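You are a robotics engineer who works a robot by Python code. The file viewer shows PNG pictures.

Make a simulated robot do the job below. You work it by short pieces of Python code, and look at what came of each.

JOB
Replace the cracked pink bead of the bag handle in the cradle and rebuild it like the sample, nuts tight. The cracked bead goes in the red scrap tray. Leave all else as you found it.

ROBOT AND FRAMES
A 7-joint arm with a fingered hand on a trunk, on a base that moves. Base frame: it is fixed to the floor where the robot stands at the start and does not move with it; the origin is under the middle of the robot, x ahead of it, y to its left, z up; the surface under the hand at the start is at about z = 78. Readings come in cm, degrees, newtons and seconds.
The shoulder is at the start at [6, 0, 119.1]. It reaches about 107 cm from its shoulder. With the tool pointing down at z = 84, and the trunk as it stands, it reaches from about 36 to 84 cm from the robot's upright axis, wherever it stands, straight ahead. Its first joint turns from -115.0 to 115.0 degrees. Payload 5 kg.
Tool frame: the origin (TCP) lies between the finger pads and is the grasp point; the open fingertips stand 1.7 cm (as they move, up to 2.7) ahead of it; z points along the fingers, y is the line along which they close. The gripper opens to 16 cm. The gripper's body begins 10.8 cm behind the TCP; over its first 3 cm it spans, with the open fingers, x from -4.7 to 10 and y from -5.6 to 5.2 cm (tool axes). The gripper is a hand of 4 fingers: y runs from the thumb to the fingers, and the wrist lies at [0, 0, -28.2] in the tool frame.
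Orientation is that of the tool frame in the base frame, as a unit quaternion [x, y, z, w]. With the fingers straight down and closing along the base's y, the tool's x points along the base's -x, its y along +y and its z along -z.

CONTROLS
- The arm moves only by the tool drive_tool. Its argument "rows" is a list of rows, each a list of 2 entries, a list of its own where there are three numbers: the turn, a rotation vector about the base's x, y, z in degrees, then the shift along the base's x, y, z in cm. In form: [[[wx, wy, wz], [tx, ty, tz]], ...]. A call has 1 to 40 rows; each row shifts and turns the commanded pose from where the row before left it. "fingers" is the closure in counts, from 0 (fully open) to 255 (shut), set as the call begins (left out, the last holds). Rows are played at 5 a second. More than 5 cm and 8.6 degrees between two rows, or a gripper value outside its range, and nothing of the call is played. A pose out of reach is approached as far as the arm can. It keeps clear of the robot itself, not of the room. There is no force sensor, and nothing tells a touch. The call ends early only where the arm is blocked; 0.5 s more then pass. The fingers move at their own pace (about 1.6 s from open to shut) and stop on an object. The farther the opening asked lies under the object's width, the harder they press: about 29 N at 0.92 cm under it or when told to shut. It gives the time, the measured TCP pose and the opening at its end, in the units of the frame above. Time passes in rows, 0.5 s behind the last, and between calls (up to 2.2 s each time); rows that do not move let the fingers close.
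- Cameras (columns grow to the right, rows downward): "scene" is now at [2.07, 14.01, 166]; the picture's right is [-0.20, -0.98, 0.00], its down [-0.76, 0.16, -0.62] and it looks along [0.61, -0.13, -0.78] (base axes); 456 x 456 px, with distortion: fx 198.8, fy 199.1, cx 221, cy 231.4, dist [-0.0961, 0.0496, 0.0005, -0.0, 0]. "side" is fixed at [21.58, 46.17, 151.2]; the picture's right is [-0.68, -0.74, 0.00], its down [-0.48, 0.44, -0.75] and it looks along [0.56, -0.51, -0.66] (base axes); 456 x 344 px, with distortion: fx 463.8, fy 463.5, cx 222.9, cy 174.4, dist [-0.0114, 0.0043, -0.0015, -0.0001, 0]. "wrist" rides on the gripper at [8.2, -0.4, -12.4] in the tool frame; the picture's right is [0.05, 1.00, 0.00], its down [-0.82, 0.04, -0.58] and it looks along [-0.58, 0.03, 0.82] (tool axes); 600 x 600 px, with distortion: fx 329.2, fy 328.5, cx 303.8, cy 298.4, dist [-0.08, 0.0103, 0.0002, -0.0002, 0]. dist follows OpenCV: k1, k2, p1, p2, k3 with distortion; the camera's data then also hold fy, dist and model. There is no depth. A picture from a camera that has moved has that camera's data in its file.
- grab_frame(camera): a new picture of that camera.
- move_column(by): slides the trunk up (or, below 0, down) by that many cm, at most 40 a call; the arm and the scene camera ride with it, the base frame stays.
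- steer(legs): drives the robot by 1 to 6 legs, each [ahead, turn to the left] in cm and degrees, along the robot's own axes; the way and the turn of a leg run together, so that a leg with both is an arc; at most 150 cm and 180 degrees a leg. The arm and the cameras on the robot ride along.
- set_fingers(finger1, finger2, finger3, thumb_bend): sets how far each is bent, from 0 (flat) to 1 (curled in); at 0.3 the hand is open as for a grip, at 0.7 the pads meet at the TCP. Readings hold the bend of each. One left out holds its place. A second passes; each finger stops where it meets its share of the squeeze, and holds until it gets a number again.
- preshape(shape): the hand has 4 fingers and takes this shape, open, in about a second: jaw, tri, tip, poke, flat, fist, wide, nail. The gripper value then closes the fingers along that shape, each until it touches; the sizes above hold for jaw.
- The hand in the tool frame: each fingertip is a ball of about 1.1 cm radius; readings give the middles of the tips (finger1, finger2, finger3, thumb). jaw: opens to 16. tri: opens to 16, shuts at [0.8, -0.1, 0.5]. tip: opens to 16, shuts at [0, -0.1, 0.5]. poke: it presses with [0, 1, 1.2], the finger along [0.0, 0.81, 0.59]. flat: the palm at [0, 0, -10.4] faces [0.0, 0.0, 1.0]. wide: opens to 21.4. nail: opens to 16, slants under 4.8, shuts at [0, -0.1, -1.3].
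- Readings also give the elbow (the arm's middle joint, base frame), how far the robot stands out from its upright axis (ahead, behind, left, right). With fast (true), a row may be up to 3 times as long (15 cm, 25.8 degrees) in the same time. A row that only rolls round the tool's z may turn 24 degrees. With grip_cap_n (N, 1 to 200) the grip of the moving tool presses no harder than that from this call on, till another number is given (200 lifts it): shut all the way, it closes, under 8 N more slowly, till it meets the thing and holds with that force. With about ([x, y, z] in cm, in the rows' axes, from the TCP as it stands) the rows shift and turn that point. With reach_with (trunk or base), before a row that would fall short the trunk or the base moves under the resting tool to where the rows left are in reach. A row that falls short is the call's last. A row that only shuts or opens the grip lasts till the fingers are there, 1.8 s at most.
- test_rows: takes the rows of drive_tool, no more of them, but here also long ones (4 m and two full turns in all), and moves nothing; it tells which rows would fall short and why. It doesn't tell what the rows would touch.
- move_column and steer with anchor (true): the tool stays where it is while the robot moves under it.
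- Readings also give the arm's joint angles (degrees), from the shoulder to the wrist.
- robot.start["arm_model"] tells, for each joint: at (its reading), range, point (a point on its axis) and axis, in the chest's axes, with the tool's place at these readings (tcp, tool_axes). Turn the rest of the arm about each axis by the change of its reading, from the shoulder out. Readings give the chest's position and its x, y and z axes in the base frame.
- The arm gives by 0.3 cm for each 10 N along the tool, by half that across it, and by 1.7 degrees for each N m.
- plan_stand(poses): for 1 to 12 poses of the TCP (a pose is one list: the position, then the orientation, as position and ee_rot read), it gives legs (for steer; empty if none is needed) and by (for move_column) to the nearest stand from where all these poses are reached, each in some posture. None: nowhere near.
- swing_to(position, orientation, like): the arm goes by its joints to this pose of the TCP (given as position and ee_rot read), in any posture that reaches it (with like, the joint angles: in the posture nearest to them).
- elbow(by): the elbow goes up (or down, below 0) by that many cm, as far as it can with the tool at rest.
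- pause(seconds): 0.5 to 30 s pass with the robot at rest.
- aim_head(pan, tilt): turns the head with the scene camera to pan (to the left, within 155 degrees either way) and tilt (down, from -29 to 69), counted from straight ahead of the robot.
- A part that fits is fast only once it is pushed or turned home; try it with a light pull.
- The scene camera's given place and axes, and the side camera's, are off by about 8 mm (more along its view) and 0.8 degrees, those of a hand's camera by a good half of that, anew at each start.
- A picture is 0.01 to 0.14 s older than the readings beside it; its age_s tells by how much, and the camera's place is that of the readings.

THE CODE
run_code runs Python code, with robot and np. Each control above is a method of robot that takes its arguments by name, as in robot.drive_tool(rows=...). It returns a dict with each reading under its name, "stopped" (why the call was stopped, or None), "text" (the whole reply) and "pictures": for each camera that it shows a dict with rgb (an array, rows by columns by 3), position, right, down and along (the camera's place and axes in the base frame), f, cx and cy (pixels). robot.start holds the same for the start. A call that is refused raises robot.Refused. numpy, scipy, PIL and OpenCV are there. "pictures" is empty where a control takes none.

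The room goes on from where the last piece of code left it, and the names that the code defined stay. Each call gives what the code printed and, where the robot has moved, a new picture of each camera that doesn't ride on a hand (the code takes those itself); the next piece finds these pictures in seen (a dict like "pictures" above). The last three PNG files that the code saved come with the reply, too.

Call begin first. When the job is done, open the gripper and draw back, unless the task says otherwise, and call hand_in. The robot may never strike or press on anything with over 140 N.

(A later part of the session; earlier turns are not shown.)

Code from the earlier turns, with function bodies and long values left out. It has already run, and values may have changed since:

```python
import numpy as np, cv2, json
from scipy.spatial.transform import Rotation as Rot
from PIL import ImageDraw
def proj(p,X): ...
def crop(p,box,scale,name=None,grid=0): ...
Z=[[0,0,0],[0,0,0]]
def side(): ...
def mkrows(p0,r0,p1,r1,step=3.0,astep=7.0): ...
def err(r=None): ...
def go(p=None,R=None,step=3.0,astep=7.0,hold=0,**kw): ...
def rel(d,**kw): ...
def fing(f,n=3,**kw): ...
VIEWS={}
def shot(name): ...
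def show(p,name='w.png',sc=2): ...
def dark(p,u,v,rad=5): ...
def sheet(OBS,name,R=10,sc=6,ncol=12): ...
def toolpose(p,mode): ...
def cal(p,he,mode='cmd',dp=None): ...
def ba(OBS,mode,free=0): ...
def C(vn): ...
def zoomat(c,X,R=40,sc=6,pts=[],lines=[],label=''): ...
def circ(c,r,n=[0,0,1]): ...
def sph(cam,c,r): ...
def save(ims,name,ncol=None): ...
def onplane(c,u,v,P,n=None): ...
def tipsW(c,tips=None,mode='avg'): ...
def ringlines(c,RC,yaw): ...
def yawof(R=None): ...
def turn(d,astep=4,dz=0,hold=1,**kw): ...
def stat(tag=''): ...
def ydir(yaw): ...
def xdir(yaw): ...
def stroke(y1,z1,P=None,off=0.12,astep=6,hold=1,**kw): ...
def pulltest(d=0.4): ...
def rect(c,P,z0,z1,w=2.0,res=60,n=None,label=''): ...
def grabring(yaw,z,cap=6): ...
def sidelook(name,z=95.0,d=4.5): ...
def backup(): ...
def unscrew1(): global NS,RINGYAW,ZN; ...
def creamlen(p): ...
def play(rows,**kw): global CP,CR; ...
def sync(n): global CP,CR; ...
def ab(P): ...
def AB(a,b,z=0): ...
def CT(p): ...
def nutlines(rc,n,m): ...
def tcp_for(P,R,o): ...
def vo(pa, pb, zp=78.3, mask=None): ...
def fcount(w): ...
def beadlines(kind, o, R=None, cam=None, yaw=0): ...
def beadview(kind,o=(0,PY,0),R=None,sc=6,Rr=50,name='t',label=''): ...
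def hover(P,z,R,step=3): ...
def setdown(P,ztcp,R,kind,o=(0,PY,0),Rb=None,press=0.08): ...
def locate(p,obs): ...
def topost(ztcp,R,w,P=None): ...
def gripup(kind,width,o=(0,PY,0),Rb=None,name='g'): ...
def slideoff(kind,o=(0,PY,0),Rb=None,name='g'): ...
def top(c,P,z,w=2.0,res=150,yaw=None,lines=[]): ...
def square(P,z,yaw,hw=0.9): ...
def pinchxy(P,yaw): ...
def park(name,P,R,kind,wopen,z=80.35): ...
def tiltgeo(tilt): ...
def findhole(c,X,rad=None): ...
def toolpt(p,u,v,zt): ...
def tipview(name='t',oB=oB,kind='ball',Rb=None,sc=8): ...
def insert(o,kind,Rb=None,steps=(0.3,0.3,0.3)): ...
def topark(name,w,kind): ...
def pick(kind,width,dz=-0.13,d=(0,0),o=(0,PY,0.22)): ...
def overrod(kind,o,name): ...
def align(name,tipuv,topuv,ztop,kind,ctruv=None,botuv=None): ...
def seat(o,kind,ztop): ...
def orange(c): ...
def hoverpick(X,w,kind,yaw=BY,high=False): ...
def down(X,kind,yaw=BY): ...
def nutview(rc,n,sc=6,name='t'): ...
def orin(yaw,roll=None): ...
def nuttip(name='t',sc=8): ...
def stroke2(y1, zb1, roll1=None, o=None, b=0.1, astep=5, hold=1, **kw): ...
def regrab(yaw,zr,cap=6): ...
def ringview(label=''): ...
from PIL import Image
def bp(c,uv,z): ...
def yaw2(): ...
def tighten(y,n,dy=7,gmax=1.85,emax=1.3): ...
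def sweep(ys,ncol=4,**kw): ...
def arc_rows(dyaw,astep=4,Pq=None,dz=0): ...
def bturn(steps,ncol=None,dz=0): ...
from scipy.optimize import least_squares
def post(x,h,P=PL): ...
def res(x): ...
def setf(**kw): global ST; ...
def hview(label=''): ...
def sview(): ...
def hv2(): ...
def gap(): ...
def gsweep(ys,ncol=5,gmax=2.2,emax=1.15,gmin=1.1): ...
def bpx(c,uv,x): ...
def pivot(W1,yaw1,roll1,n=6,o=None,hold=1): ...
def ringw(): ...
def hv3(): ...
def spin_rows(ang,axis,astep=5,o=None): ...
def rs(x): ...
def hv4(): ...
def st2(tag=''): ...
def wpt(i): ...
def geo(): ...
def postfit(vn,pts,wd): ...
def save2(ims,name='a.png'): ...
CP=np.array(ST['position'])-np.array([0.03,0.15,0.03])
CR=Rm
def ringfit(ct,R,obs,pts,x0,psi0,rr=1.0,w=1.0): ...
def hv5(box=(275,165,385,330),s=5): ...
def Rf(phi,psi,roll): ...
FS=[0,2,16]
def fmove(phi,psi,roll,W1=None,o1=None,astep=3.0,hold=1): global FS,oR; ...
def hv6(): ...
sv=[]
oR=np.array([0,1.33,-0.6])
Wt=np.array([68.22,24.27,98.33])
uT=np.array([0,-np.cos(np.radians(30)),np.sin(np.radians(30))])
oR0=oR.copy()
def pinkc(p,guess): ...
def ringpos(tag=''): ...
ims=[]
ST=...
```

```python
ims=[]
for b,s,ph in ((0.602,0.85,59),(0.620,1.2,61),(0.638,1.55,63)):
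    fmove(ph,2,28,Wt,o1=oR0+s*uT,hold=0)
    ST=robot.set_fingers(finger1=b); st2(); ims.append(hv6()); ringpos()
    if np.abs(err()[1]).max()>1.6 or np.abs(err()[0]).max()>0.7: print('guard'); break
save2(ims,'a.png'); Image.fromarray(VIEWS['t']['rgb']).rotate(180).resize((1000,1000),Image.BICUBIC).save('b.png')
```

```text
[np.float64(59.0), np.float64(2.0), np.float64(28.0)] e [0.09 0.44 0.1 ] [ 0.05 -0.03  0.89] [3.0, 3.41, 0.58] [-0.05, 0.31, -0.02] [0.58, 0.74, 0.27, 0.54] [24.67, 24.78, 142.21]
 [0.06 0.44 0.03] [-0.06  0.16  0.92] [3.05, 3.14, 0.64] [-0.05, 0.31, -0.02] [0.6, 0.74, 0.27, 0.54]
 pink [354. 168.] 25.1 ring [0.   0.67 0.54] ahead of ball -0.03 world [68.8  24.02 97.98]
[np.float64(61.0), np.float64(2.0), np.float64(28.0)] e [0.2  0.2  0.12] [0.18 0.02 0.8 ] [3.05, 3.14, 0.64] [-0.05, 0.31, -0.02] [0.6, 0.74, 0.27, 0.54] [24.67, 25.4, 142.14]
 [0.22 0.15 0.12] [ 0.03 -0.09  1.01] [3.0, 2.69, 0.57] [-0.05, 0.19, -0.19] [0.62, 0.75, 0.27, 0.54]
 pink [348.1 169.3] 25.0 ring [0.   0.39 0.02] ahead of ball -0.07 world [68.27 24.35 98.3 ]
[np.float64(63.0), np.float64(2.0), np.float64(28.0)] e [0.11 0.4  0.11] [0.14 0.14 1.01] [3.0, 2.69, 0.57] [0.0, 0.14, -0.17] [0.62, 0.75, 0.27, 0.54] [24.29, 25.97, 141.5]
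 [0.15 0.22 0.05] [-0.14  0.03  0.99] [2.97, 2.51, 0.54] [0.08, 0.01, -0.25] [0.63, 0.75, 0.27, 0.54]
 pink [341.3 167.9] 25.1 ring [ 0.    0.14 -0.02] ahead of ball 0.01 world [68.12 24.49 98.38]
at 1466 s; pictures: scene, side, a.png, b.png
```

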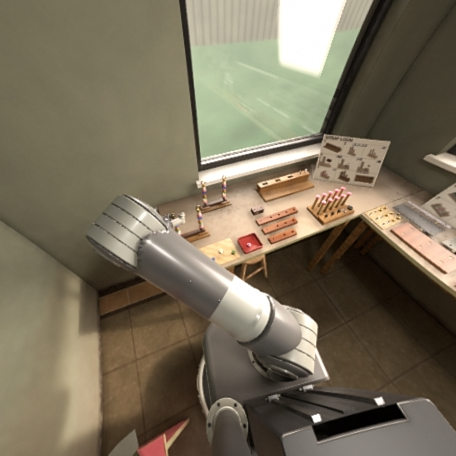

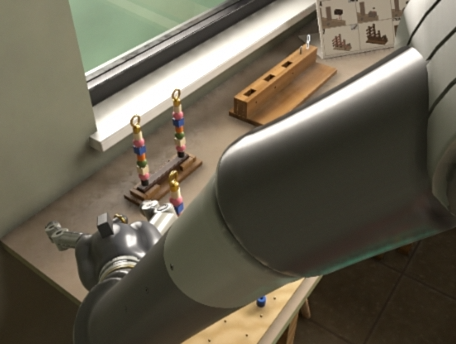

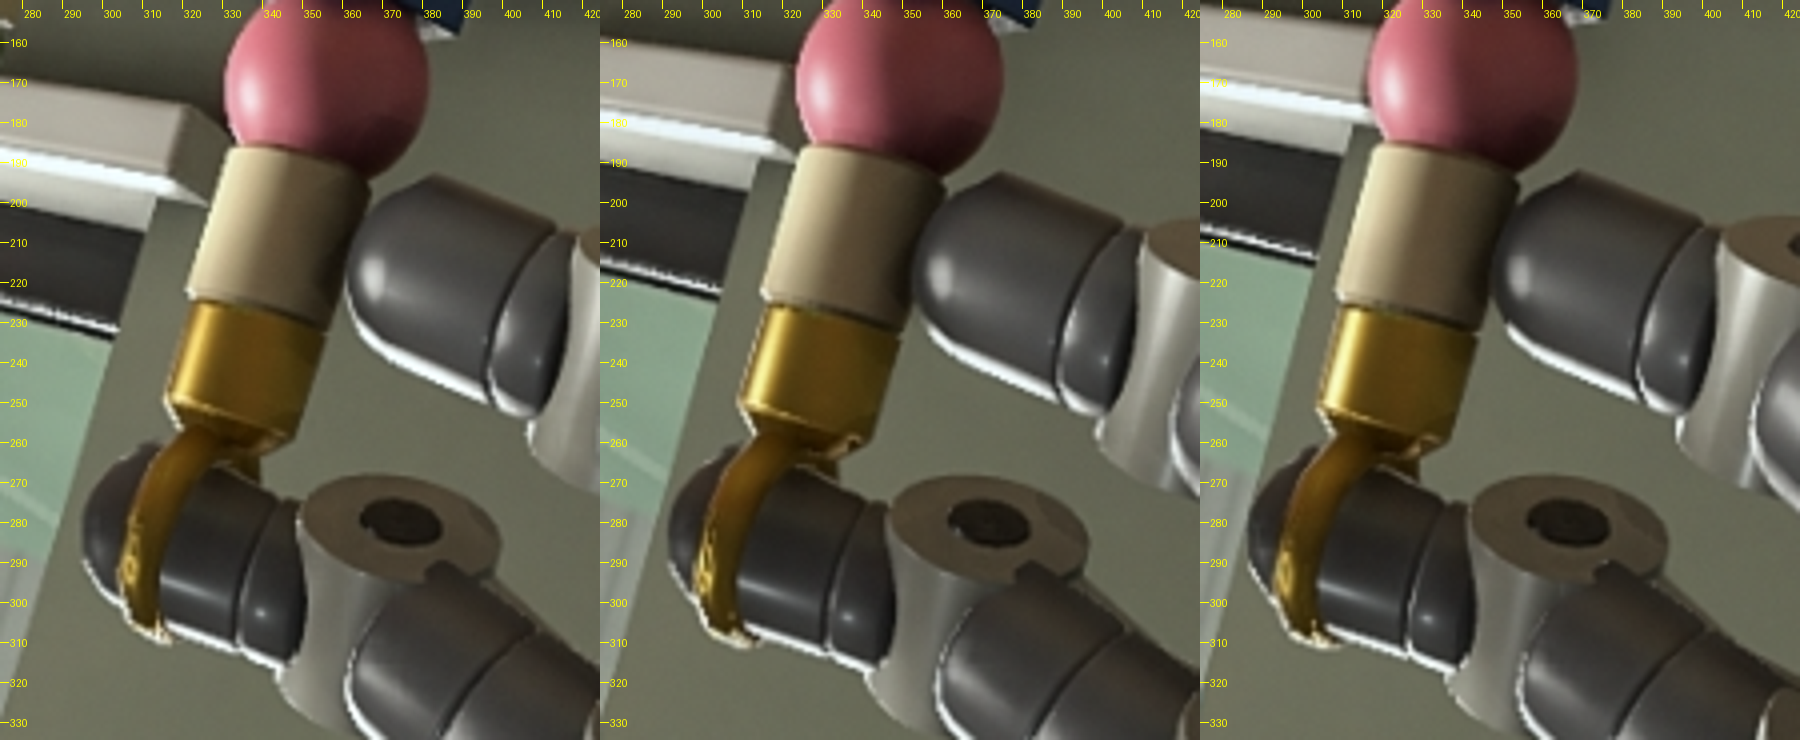

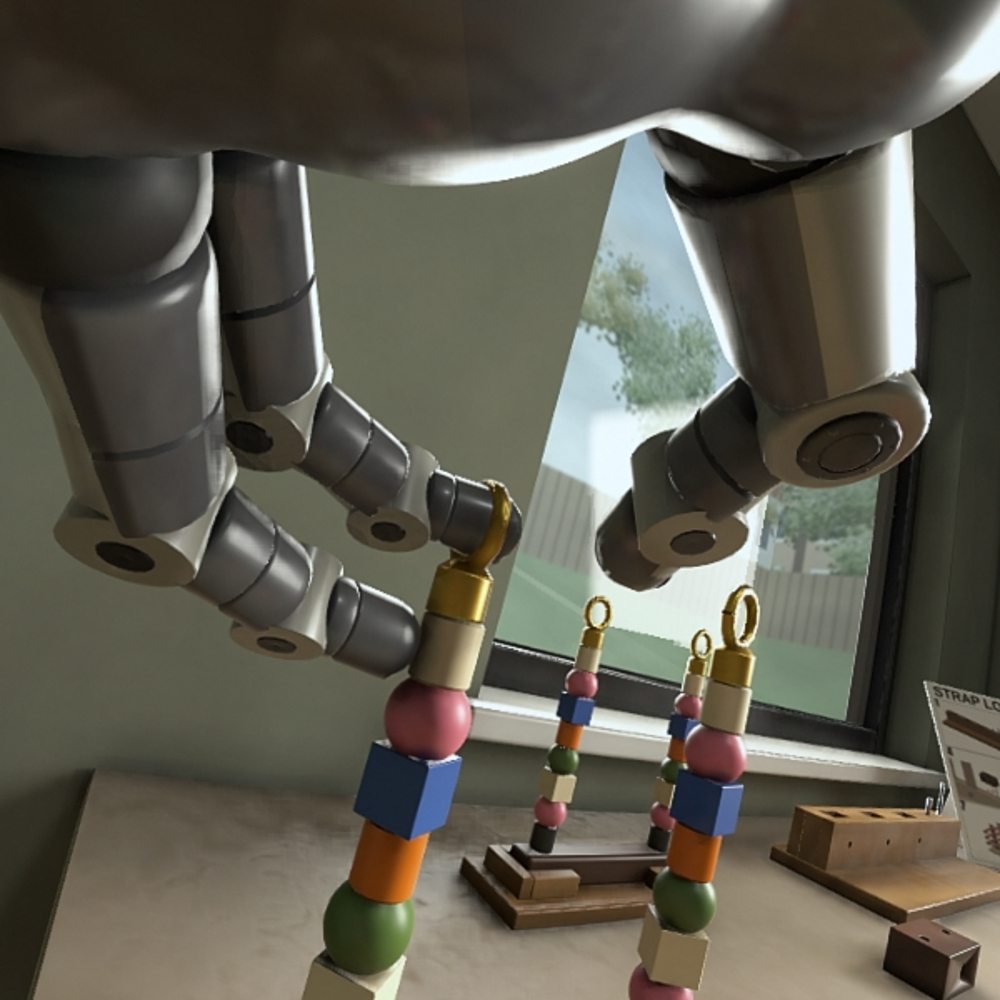

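```python
ims=[]
oR=np.array([0,0.05,0.0]); Wt=CP+CR.apply(oR); print(Wt)
for b2,ps in ((0.733,-2),(0.722,-6),(0.711,-10)):
    fmove(63,ps,28,Wt,hold=0)
    ST=robot.set_fingers(finger2=b2,finger1=0.64); st2(); ims.append(hv6()); ringpos()
    if np.abs(err()[1]).max()>1.7 or np.abs(err()[0]).max()>0.7: print('guard'); break
save2(ims,'a.png'); Image.fromarray(VIEWS['t']['rgb']).rotate(180).resize((1000,1000),Image.BICUBIC).save('b.png')
```

```text
[68.1  24.4  98.39]
[np.float64(63.0), np.float64(-2.0), np.float64(28.0)] e [0.17 0.25 0.1 ] [ 0.02 -0.35  1.05] [2.97, 2.51, 0.54] [0.02, -0.06, -0.13] [0.63, 0.75, 0.27, 0.54] [24.48, 26.86, 140.76]
 [0.28 0.23 0.2 ] [-0.16 -0.91  0.95] [3.08, 2.36, 0.59] [-0.01, 0.3, 0.22] [0.63, 0.73, 0.27, 0.54]
 pink [345.3 164.9] 24.5 ring [0.   0.37 0.58] ahead of ball 0.12 world [68.69 24.39 98.09]
[np.float64(63.0), np.float64(-6.0), np.float64(28.0)] e [0.12 0.27 0.19] [0.13 0.27 0.9 ] [3.08, 2.37, 0.63] [0.08, 0.49, 0.39] [0.64, 0.73, 0.27, 0.54] [24.91, 26.68, 140.04]
 [0.15 0.23 0.2 ] [ 0.28 -0.04  0.81] [3.08, 2.37, 0.63] [0.03, 0.67, 0.32] [0.64, 0.72, 0.27, 0.54]
 pink [346.6 163.5] 24.3 ring [0.   0.46 0.86] ahead of ball 0.46 world [68.94 24.27 97.96]
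[np.float64(63.0), np.float64(-10.0), np.float64(28.0)] e [0.08 0.24 0.2 ] [0.18 0.06 0.8 ] [3.08, 2.37, 0.63] [0.03, 0.67, 0.32] [0.64, 0.72, 0.27, 0.54] [25.51, 26.89, 139.29]
 [-0.04  0.34  0.31] [0.28 0.03 0.85] [3.08, 2.37, 0.63] [0.02, 0.87, 0.57] [0.64, 0.71, 0.27, 0.54]
 pink [350.6 166.5] 23.8 ring [0.   0.59 0.33] ahead of ball 0.13 world [68.63 24.64 98.14]
at 1477 s; pictures: scene, side, a.png, b.png
```

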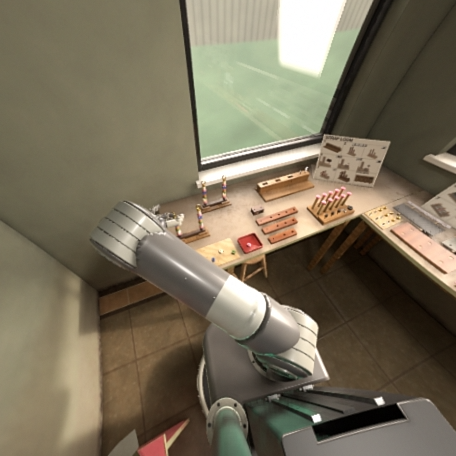

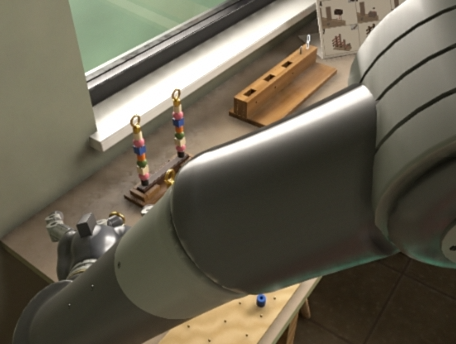

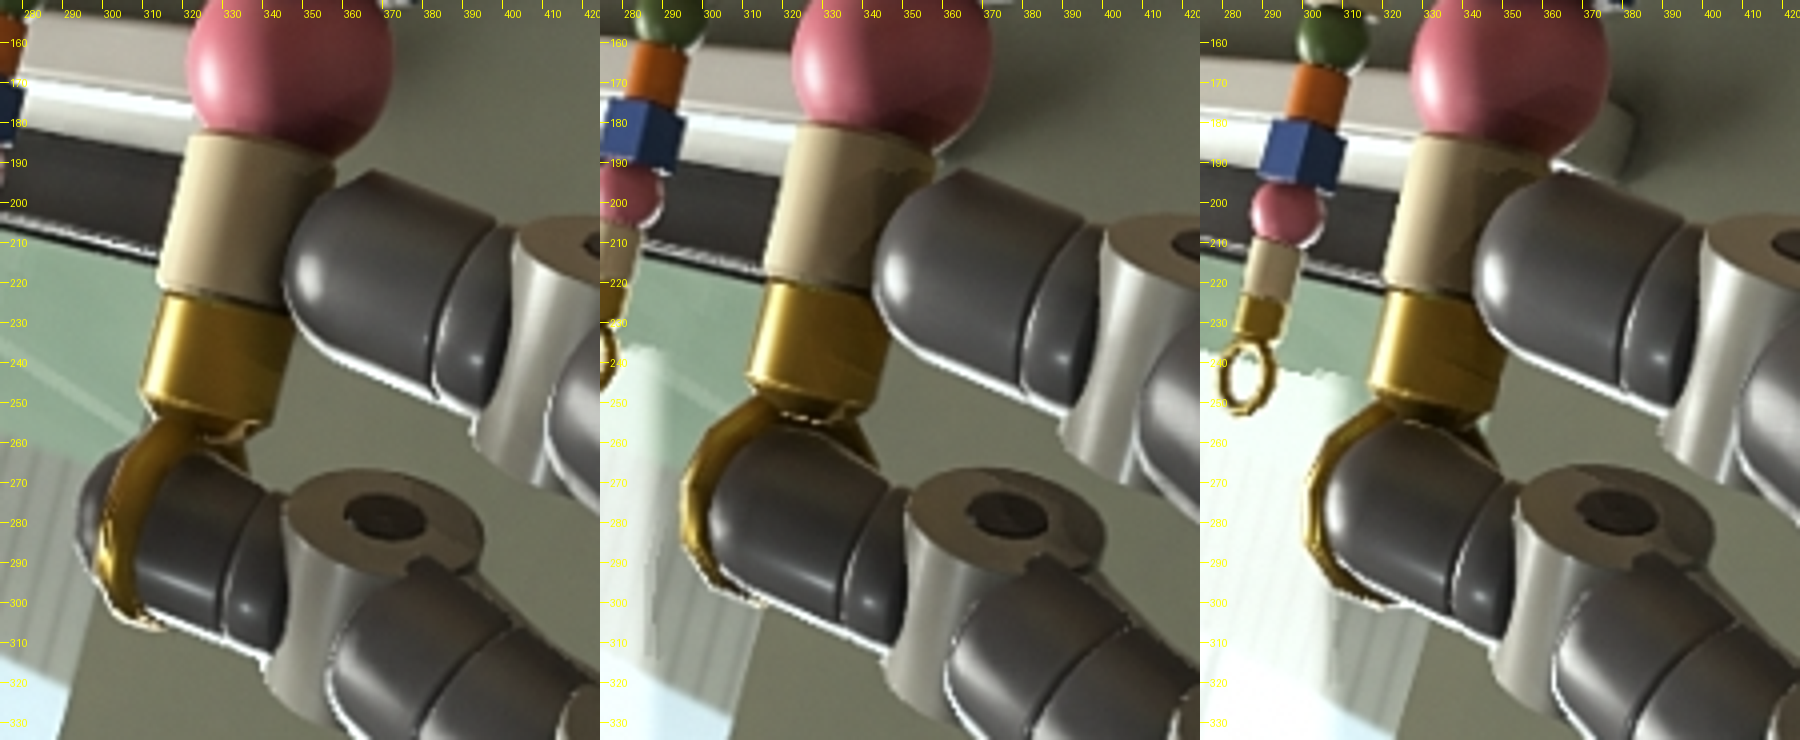

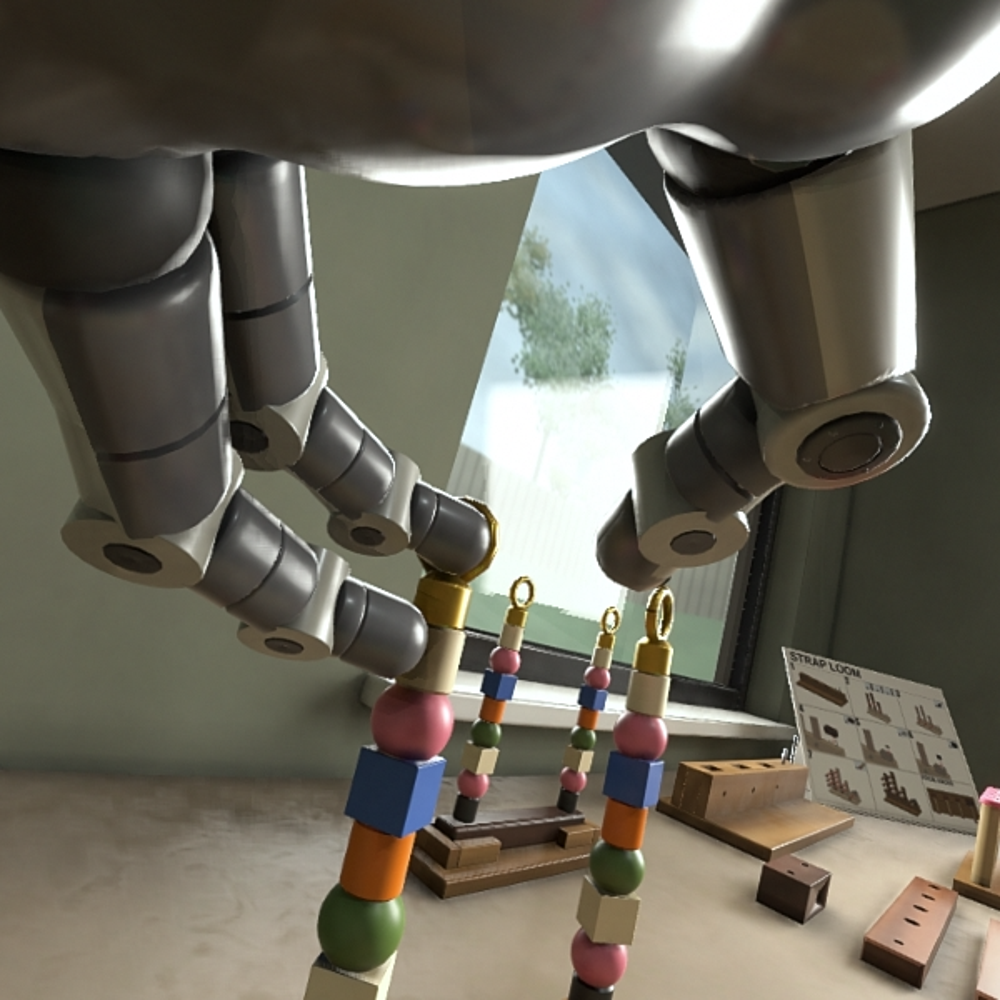

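```python
shot('x5'); c=C('x5'); print(c['position'],CP)
Wr=np.array([68.4,24.4,98.25]); v=Wr-c['position']; print('view dir',np.degrees(np.arctan2(v[1],v[0])),np.linalg.norm(v),v)
Image.fromarray(np.array(crop(VIEWS['x5'],(285,205,385,320),9,grid=10))).save('a.png')
s=robot.grab_frame(camera='side')['pictures']['side']
Image.fromarray(s['rgb'][195:245,92:142]).resize((900,900),Image.BICUBIC).save('b.png')
```

```text
[55.11 32.4  96.52] [68.07 24.37 98.4 ]
view dir -31.060912947984214 15.60495926194902 [13.29 -8.    1.73]
at 1477 s; pictures: a.png, b.png
```

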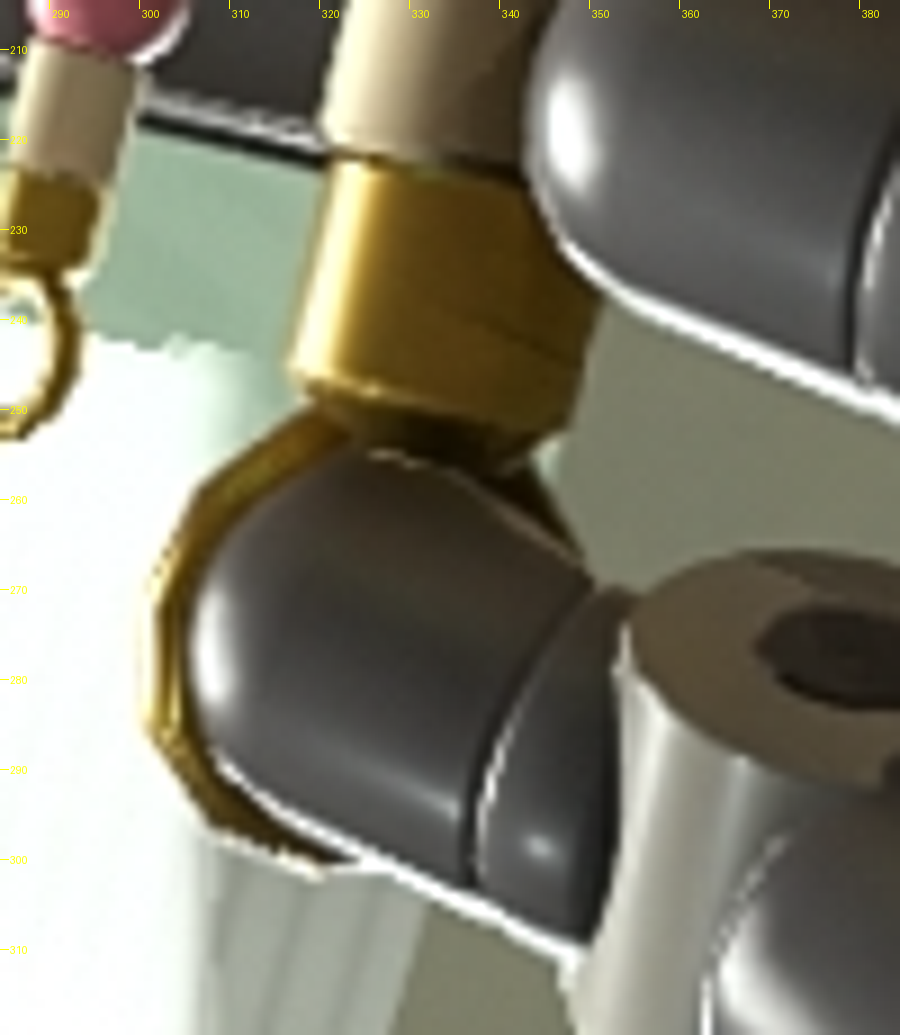

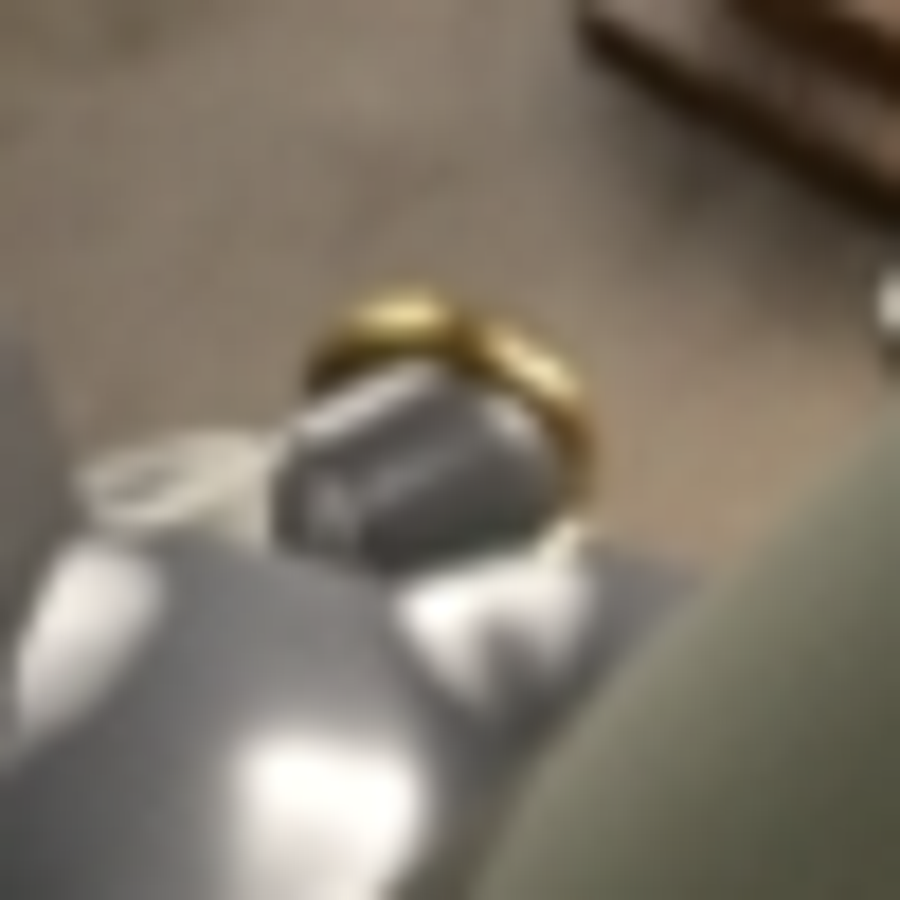

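```python
def sv2():
    s=robot.grab_frame(camera='side')['pictures']['side']; im=Image.fromarray(s['rgb'][195:245,97:147]).resize((600,600),Image.BICUBIC)
    dr=ImageDraw.Draw(im); X=(121.6-97)*12; Y=(214.8-195)*12; dr.line([X-20,Y,X+20,Y],fill='red'); dr.line([X,Y-10,X,Y+10],fill='red'); return np.array(im)
ims=[];sv=[]
for dd in ([-0.45,0,0],[-0.45,0,0],[-0.35,0.1,0]):
    rel(dd,step=0.15,hold=1); st2(); ims.append(hv6()); sv.append(sv2())
save2(ims,'a.png'); save2(sv,'b.png')
```

```text
[0.25 0.23 0.19] [0.01 0.02 0.86] [3.08, 2.37, 0.63] [-0.04, 0.76, 0.52] [0.64, 0.71, 0.27, 0.54]
 [0.01 0.38 0.18] [-0.06  0.13  0.78] [3.08, 2.37, 0.63] [0.0, 0.95, 0.48] [0.64, 0.71, 0.27, 0.54]
 [0.16 0.46 0.13] [-0.08  0.04  0.81] [3.08, 2.37, 0.63] [-0.06, 0.87, 0.57] [0.64, 0.71, 0.27, 0.54]
at 1481 s; pictures: scene, side, a.png, b.png
```

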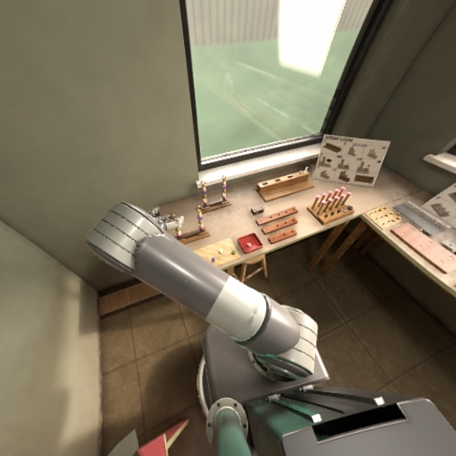

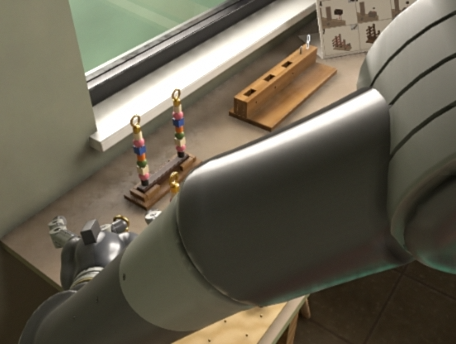

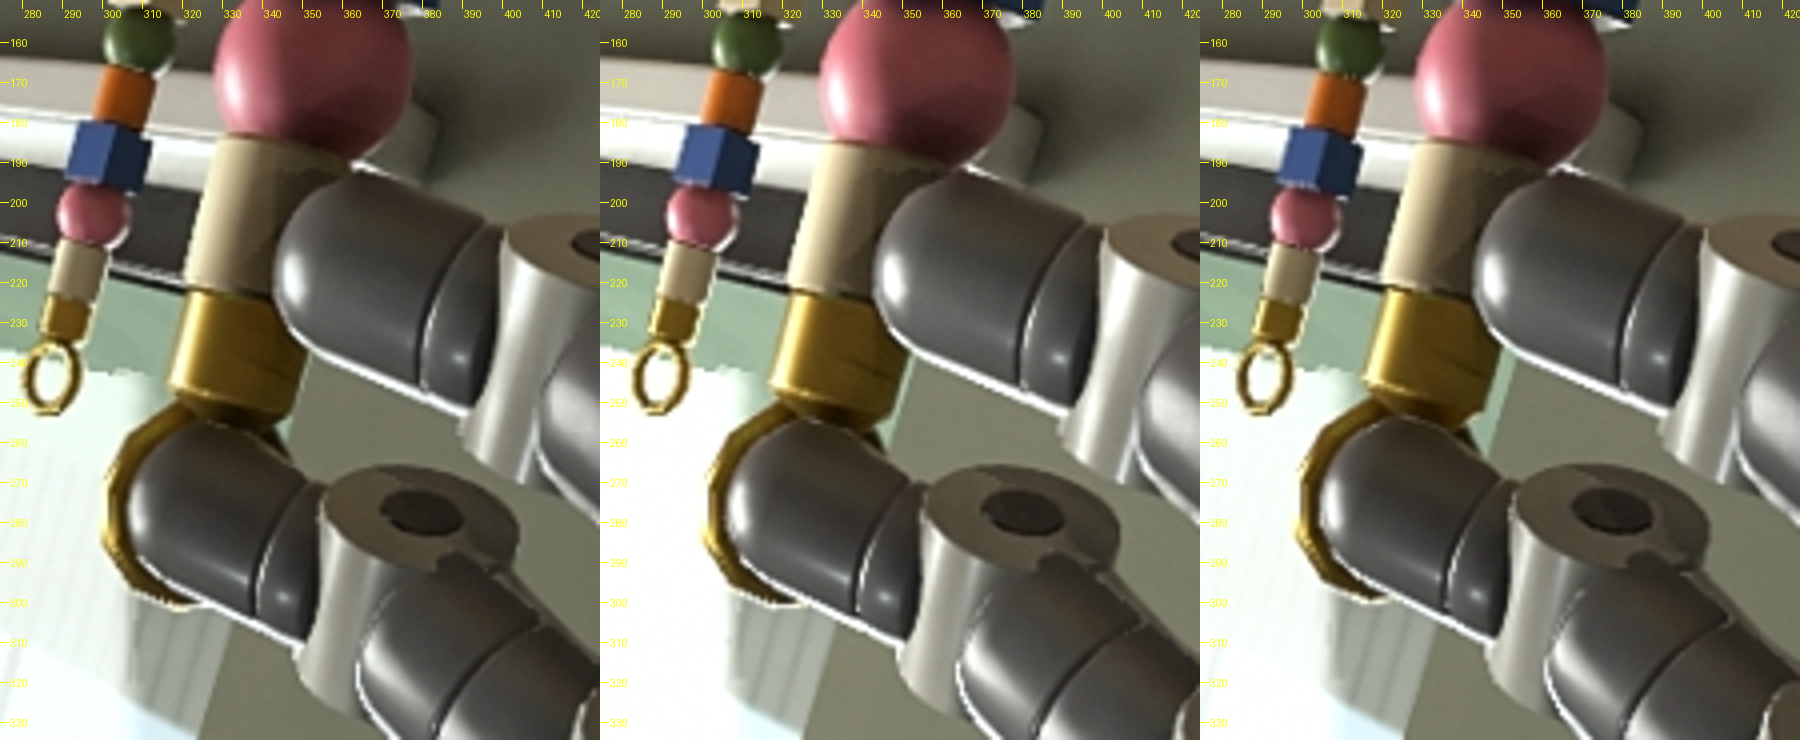

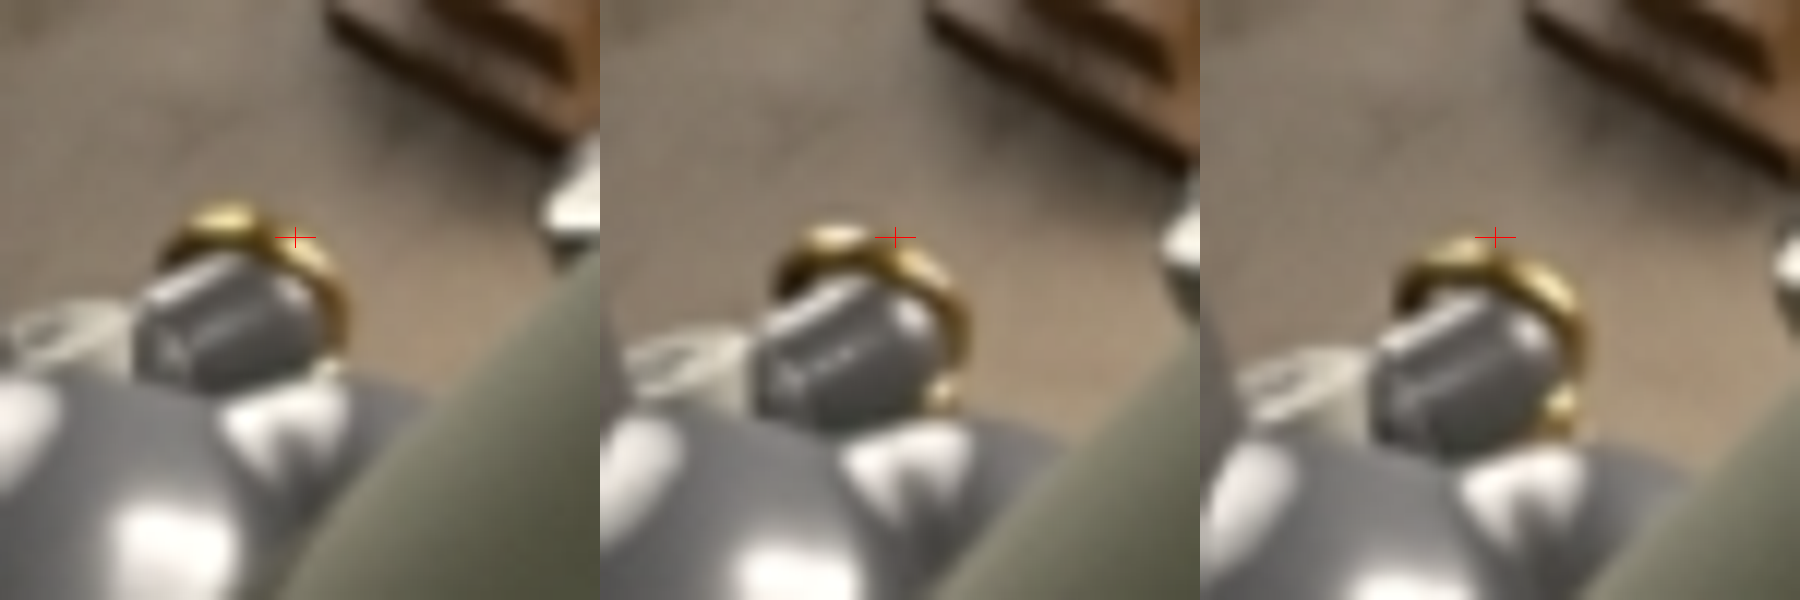

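```python
d=np.array([np.cos(np.radians(130)),np.sin(np.radians(130)),0])
ims=[];sv=[]
for s in (0.3,0.3,0.4):
    rel(d*s,step=0.15,hold=1); st2(); ims.append(hv6()); sv.append(sv2())
save2(ims,'a.png'); save2(sv,'b.png')
```

```text
[0.18 0.25 0.23] [-0.02 -0.04  0.84] [3.08, 2.37, 0.63] [-0.08, 0.84, 0.56] [0.64, 0.71, 0.27, 0.54]
 [0.12 0.22 0.08] [-0.1  -0.11  0.96] [3.08, 2.37, 0.63] [-0.06, 0.38, 0.46] [0.64, 0.72, 0.27, 0.54]
 [0.08 0.32 0.13] [-0.1  -0.11  0.96] [3.08, 2.37, 0.63] [-0.04, 0.4, 0.56] [0.64, 0.72, 0.27, 0.54]
at 1486 s; pictures: scene, side, a.png, b.png
```

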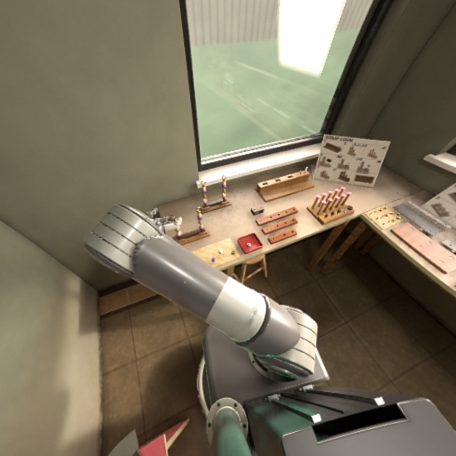

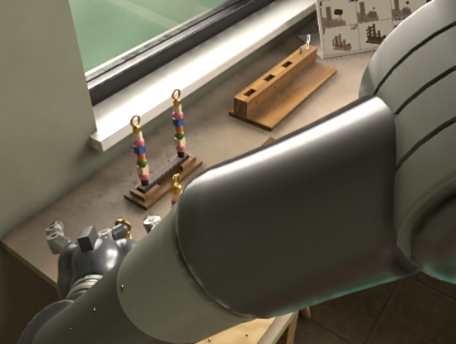

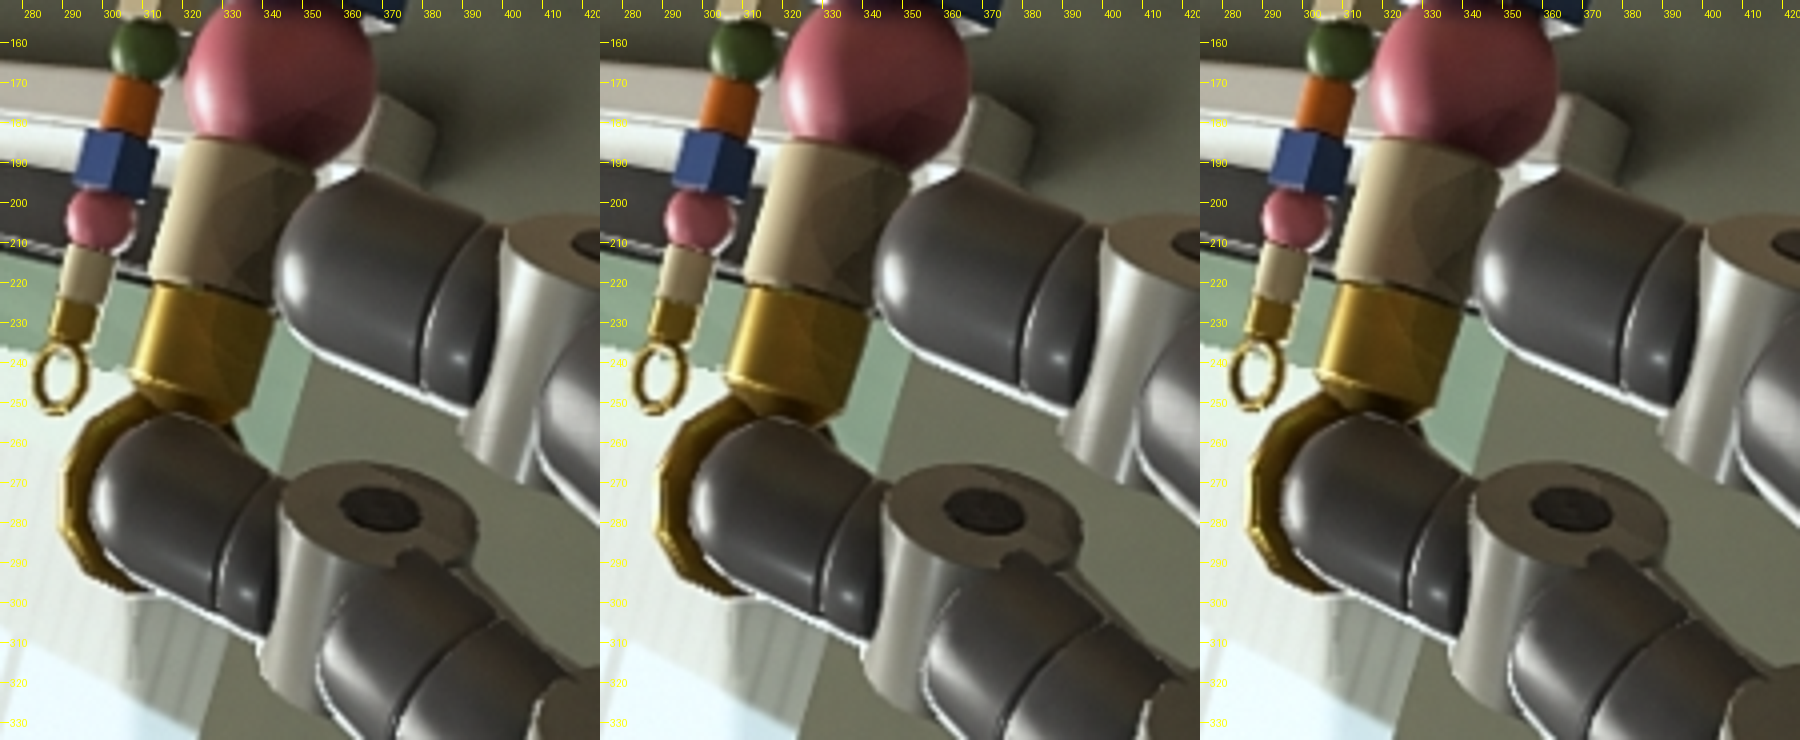

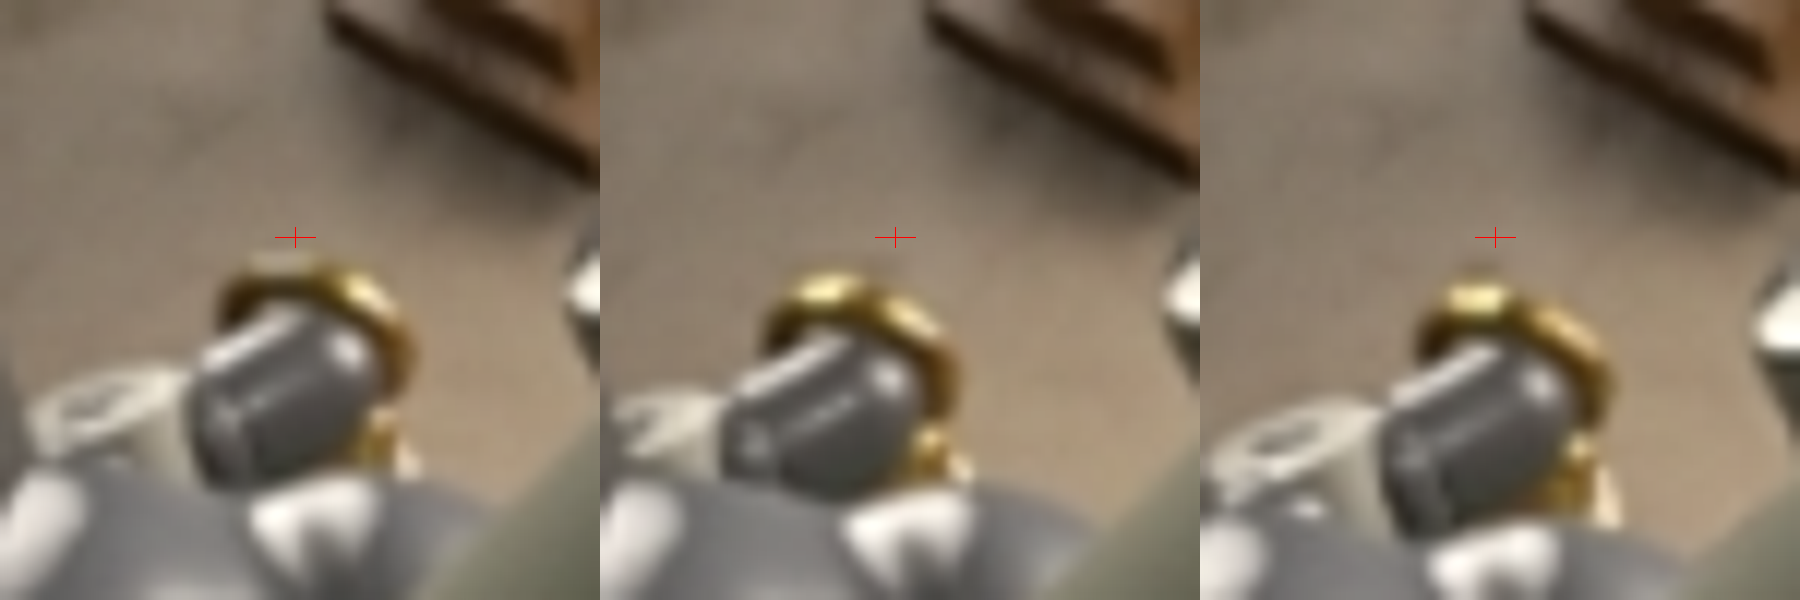

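```python
rel(-d*0.9,step=0.15,hold=0)
ST=robot.set_fingers(finger1=0.57); st2(); geo()
ims=[hv6()];sv=[sv2()]
oR=np.array([0,0.85,0.55]); Wt=CP+CR.apply(oR); print(Wt)
for ps in (2,14):
    fmove(63,ps,28,Wt,astep=2.5); ims.append(hv6()); sv.append(sv2())
    if np.abs(err()[1]).max()>1.7 or np.abs(err()[0]).max()>0.7: print('guard'); break
save2(ims,'a.png'); save2(sv,'b.png')
```

```text
[-0.04  0.33  0.21] [-0.06 -0.05  0.69] [2.99, 3.8, 0.59] [-0.01, 0.18, 0.33] [0.56, 0.73, 0.27, 0.54]
ball [67.09 24.5  98.24] f1 [67.98 27.46 94.69] horiz 3.10 dir 73 below 3.55
[67.62 24.9  98.  ]
[np.float64(63.0), np.float64(2.0), np.float64(28.0)] e [0.17 0.42 0.22] [-0.04 -0.11  0.83] [2.99, 3.8, 0.59] [0.0, 0.78, 0.42] [0.56, 0.71, 0.27, 0.54] [23.45, 26.36, 141.81]
[np.float64(63.0), np.float64(14.0), np.float64(28.0)] e [0.02 0.41 0.07] [ 0.09 -0.12  0.71] [2.99, 3.8, 0.59] [0.0, 0.98, 0.45] [0.56, 0.71, 0.27, 0.54] [23.19, 25.32, 143.73]
at 1495 s; pictures: scene, side, a.png, b.png
```

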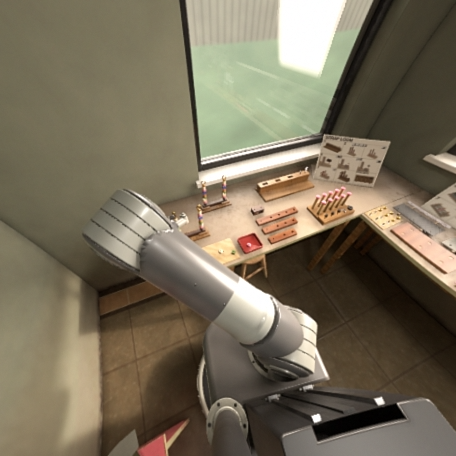

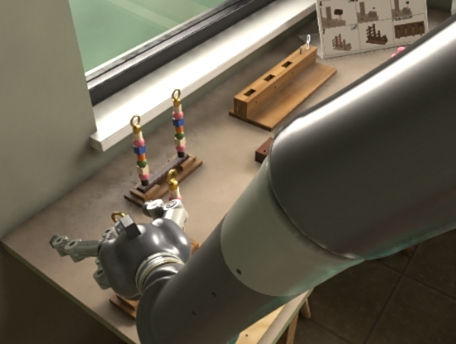

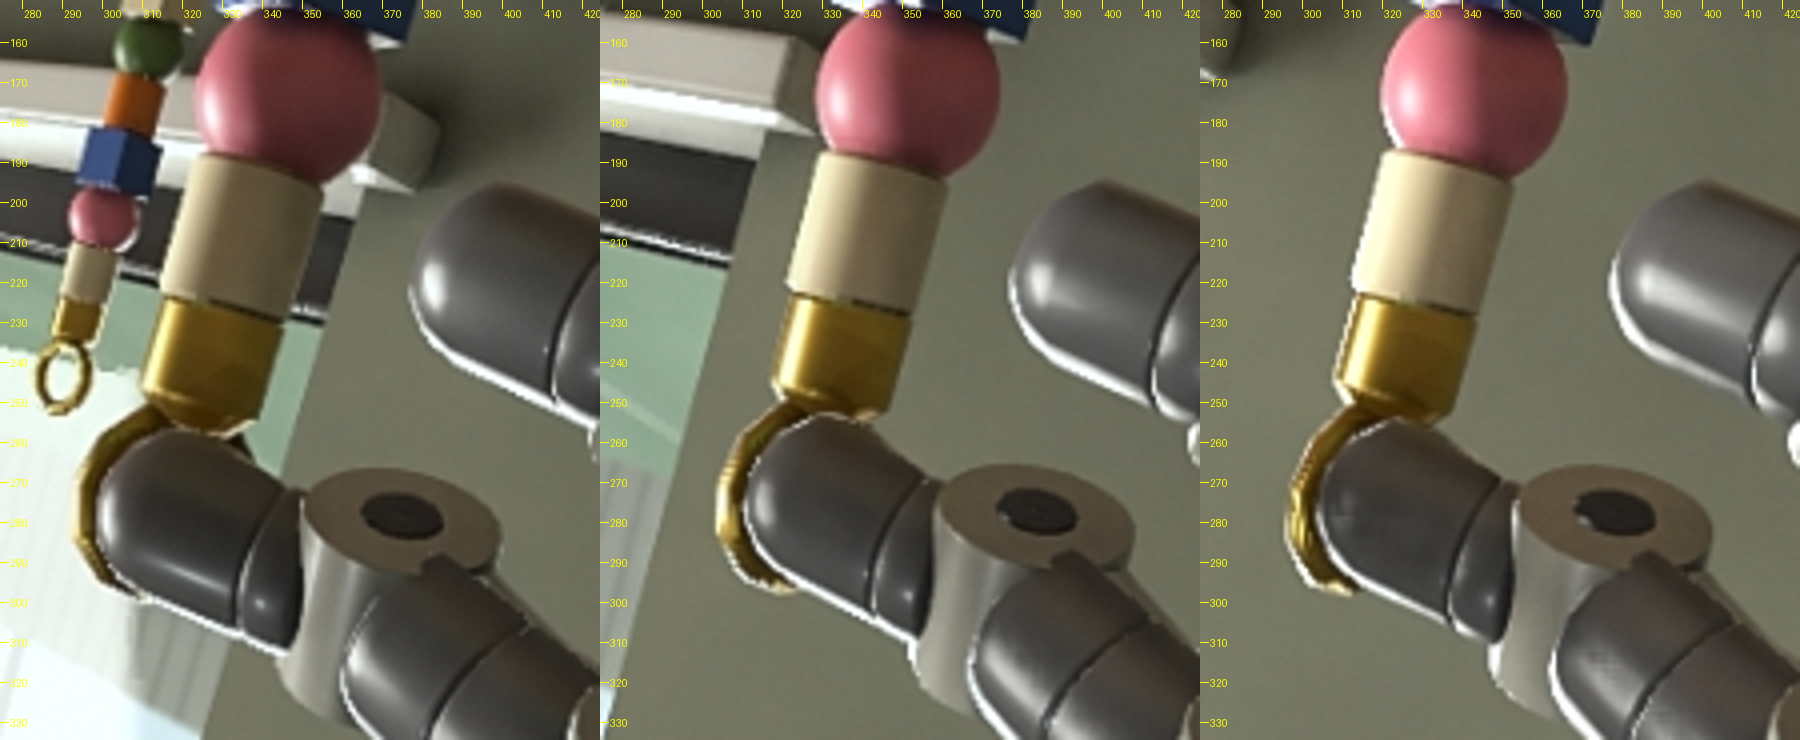

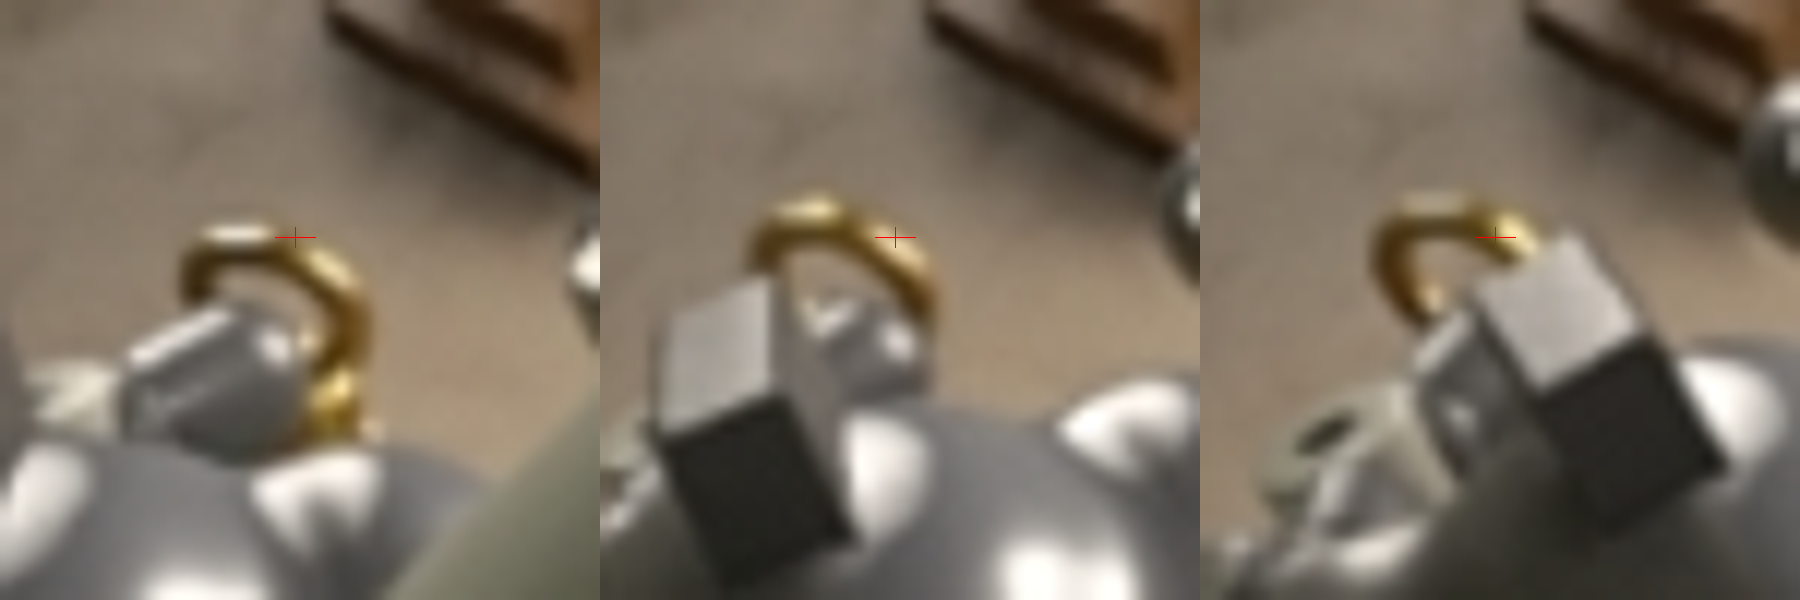

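```python
ims=[];sv=[]
for dd in ([-0.55,0,0],[-0.55,0,0],[-0.4,0.2,0]):
    rel(dd,step=0.15,hold=1); st2(); ims.append(hv6()); sv.append(sv2())
save2(ims,'a.png'); save2(sv,'b.png')
```

```text
[-0.06  0.21  0.06] [ 0.09 -0.12  0.71] [2.99, 3.8, 0.59] [-0.02, 0.81, 0.51] [0.56, 0.71, 0.27, 0.54]
 [0.15 0.24 0.21] [ 0.09 -0.12  0.71] [2.99, 3.8, 0.59] [-0.02, 0.81, 0.51] [0.56, 0.71, 0.27, 0.54]
 [0.1  0.25 0.16] [ 0.09 -0.12  0.71] [2.99, 3.8, 0.59] [-0.06, 0.81, 0.44] [0.56, 0.71, 0.27, 0.54]
at 1499 s; pictures: scene, side, a.png, b.png
```

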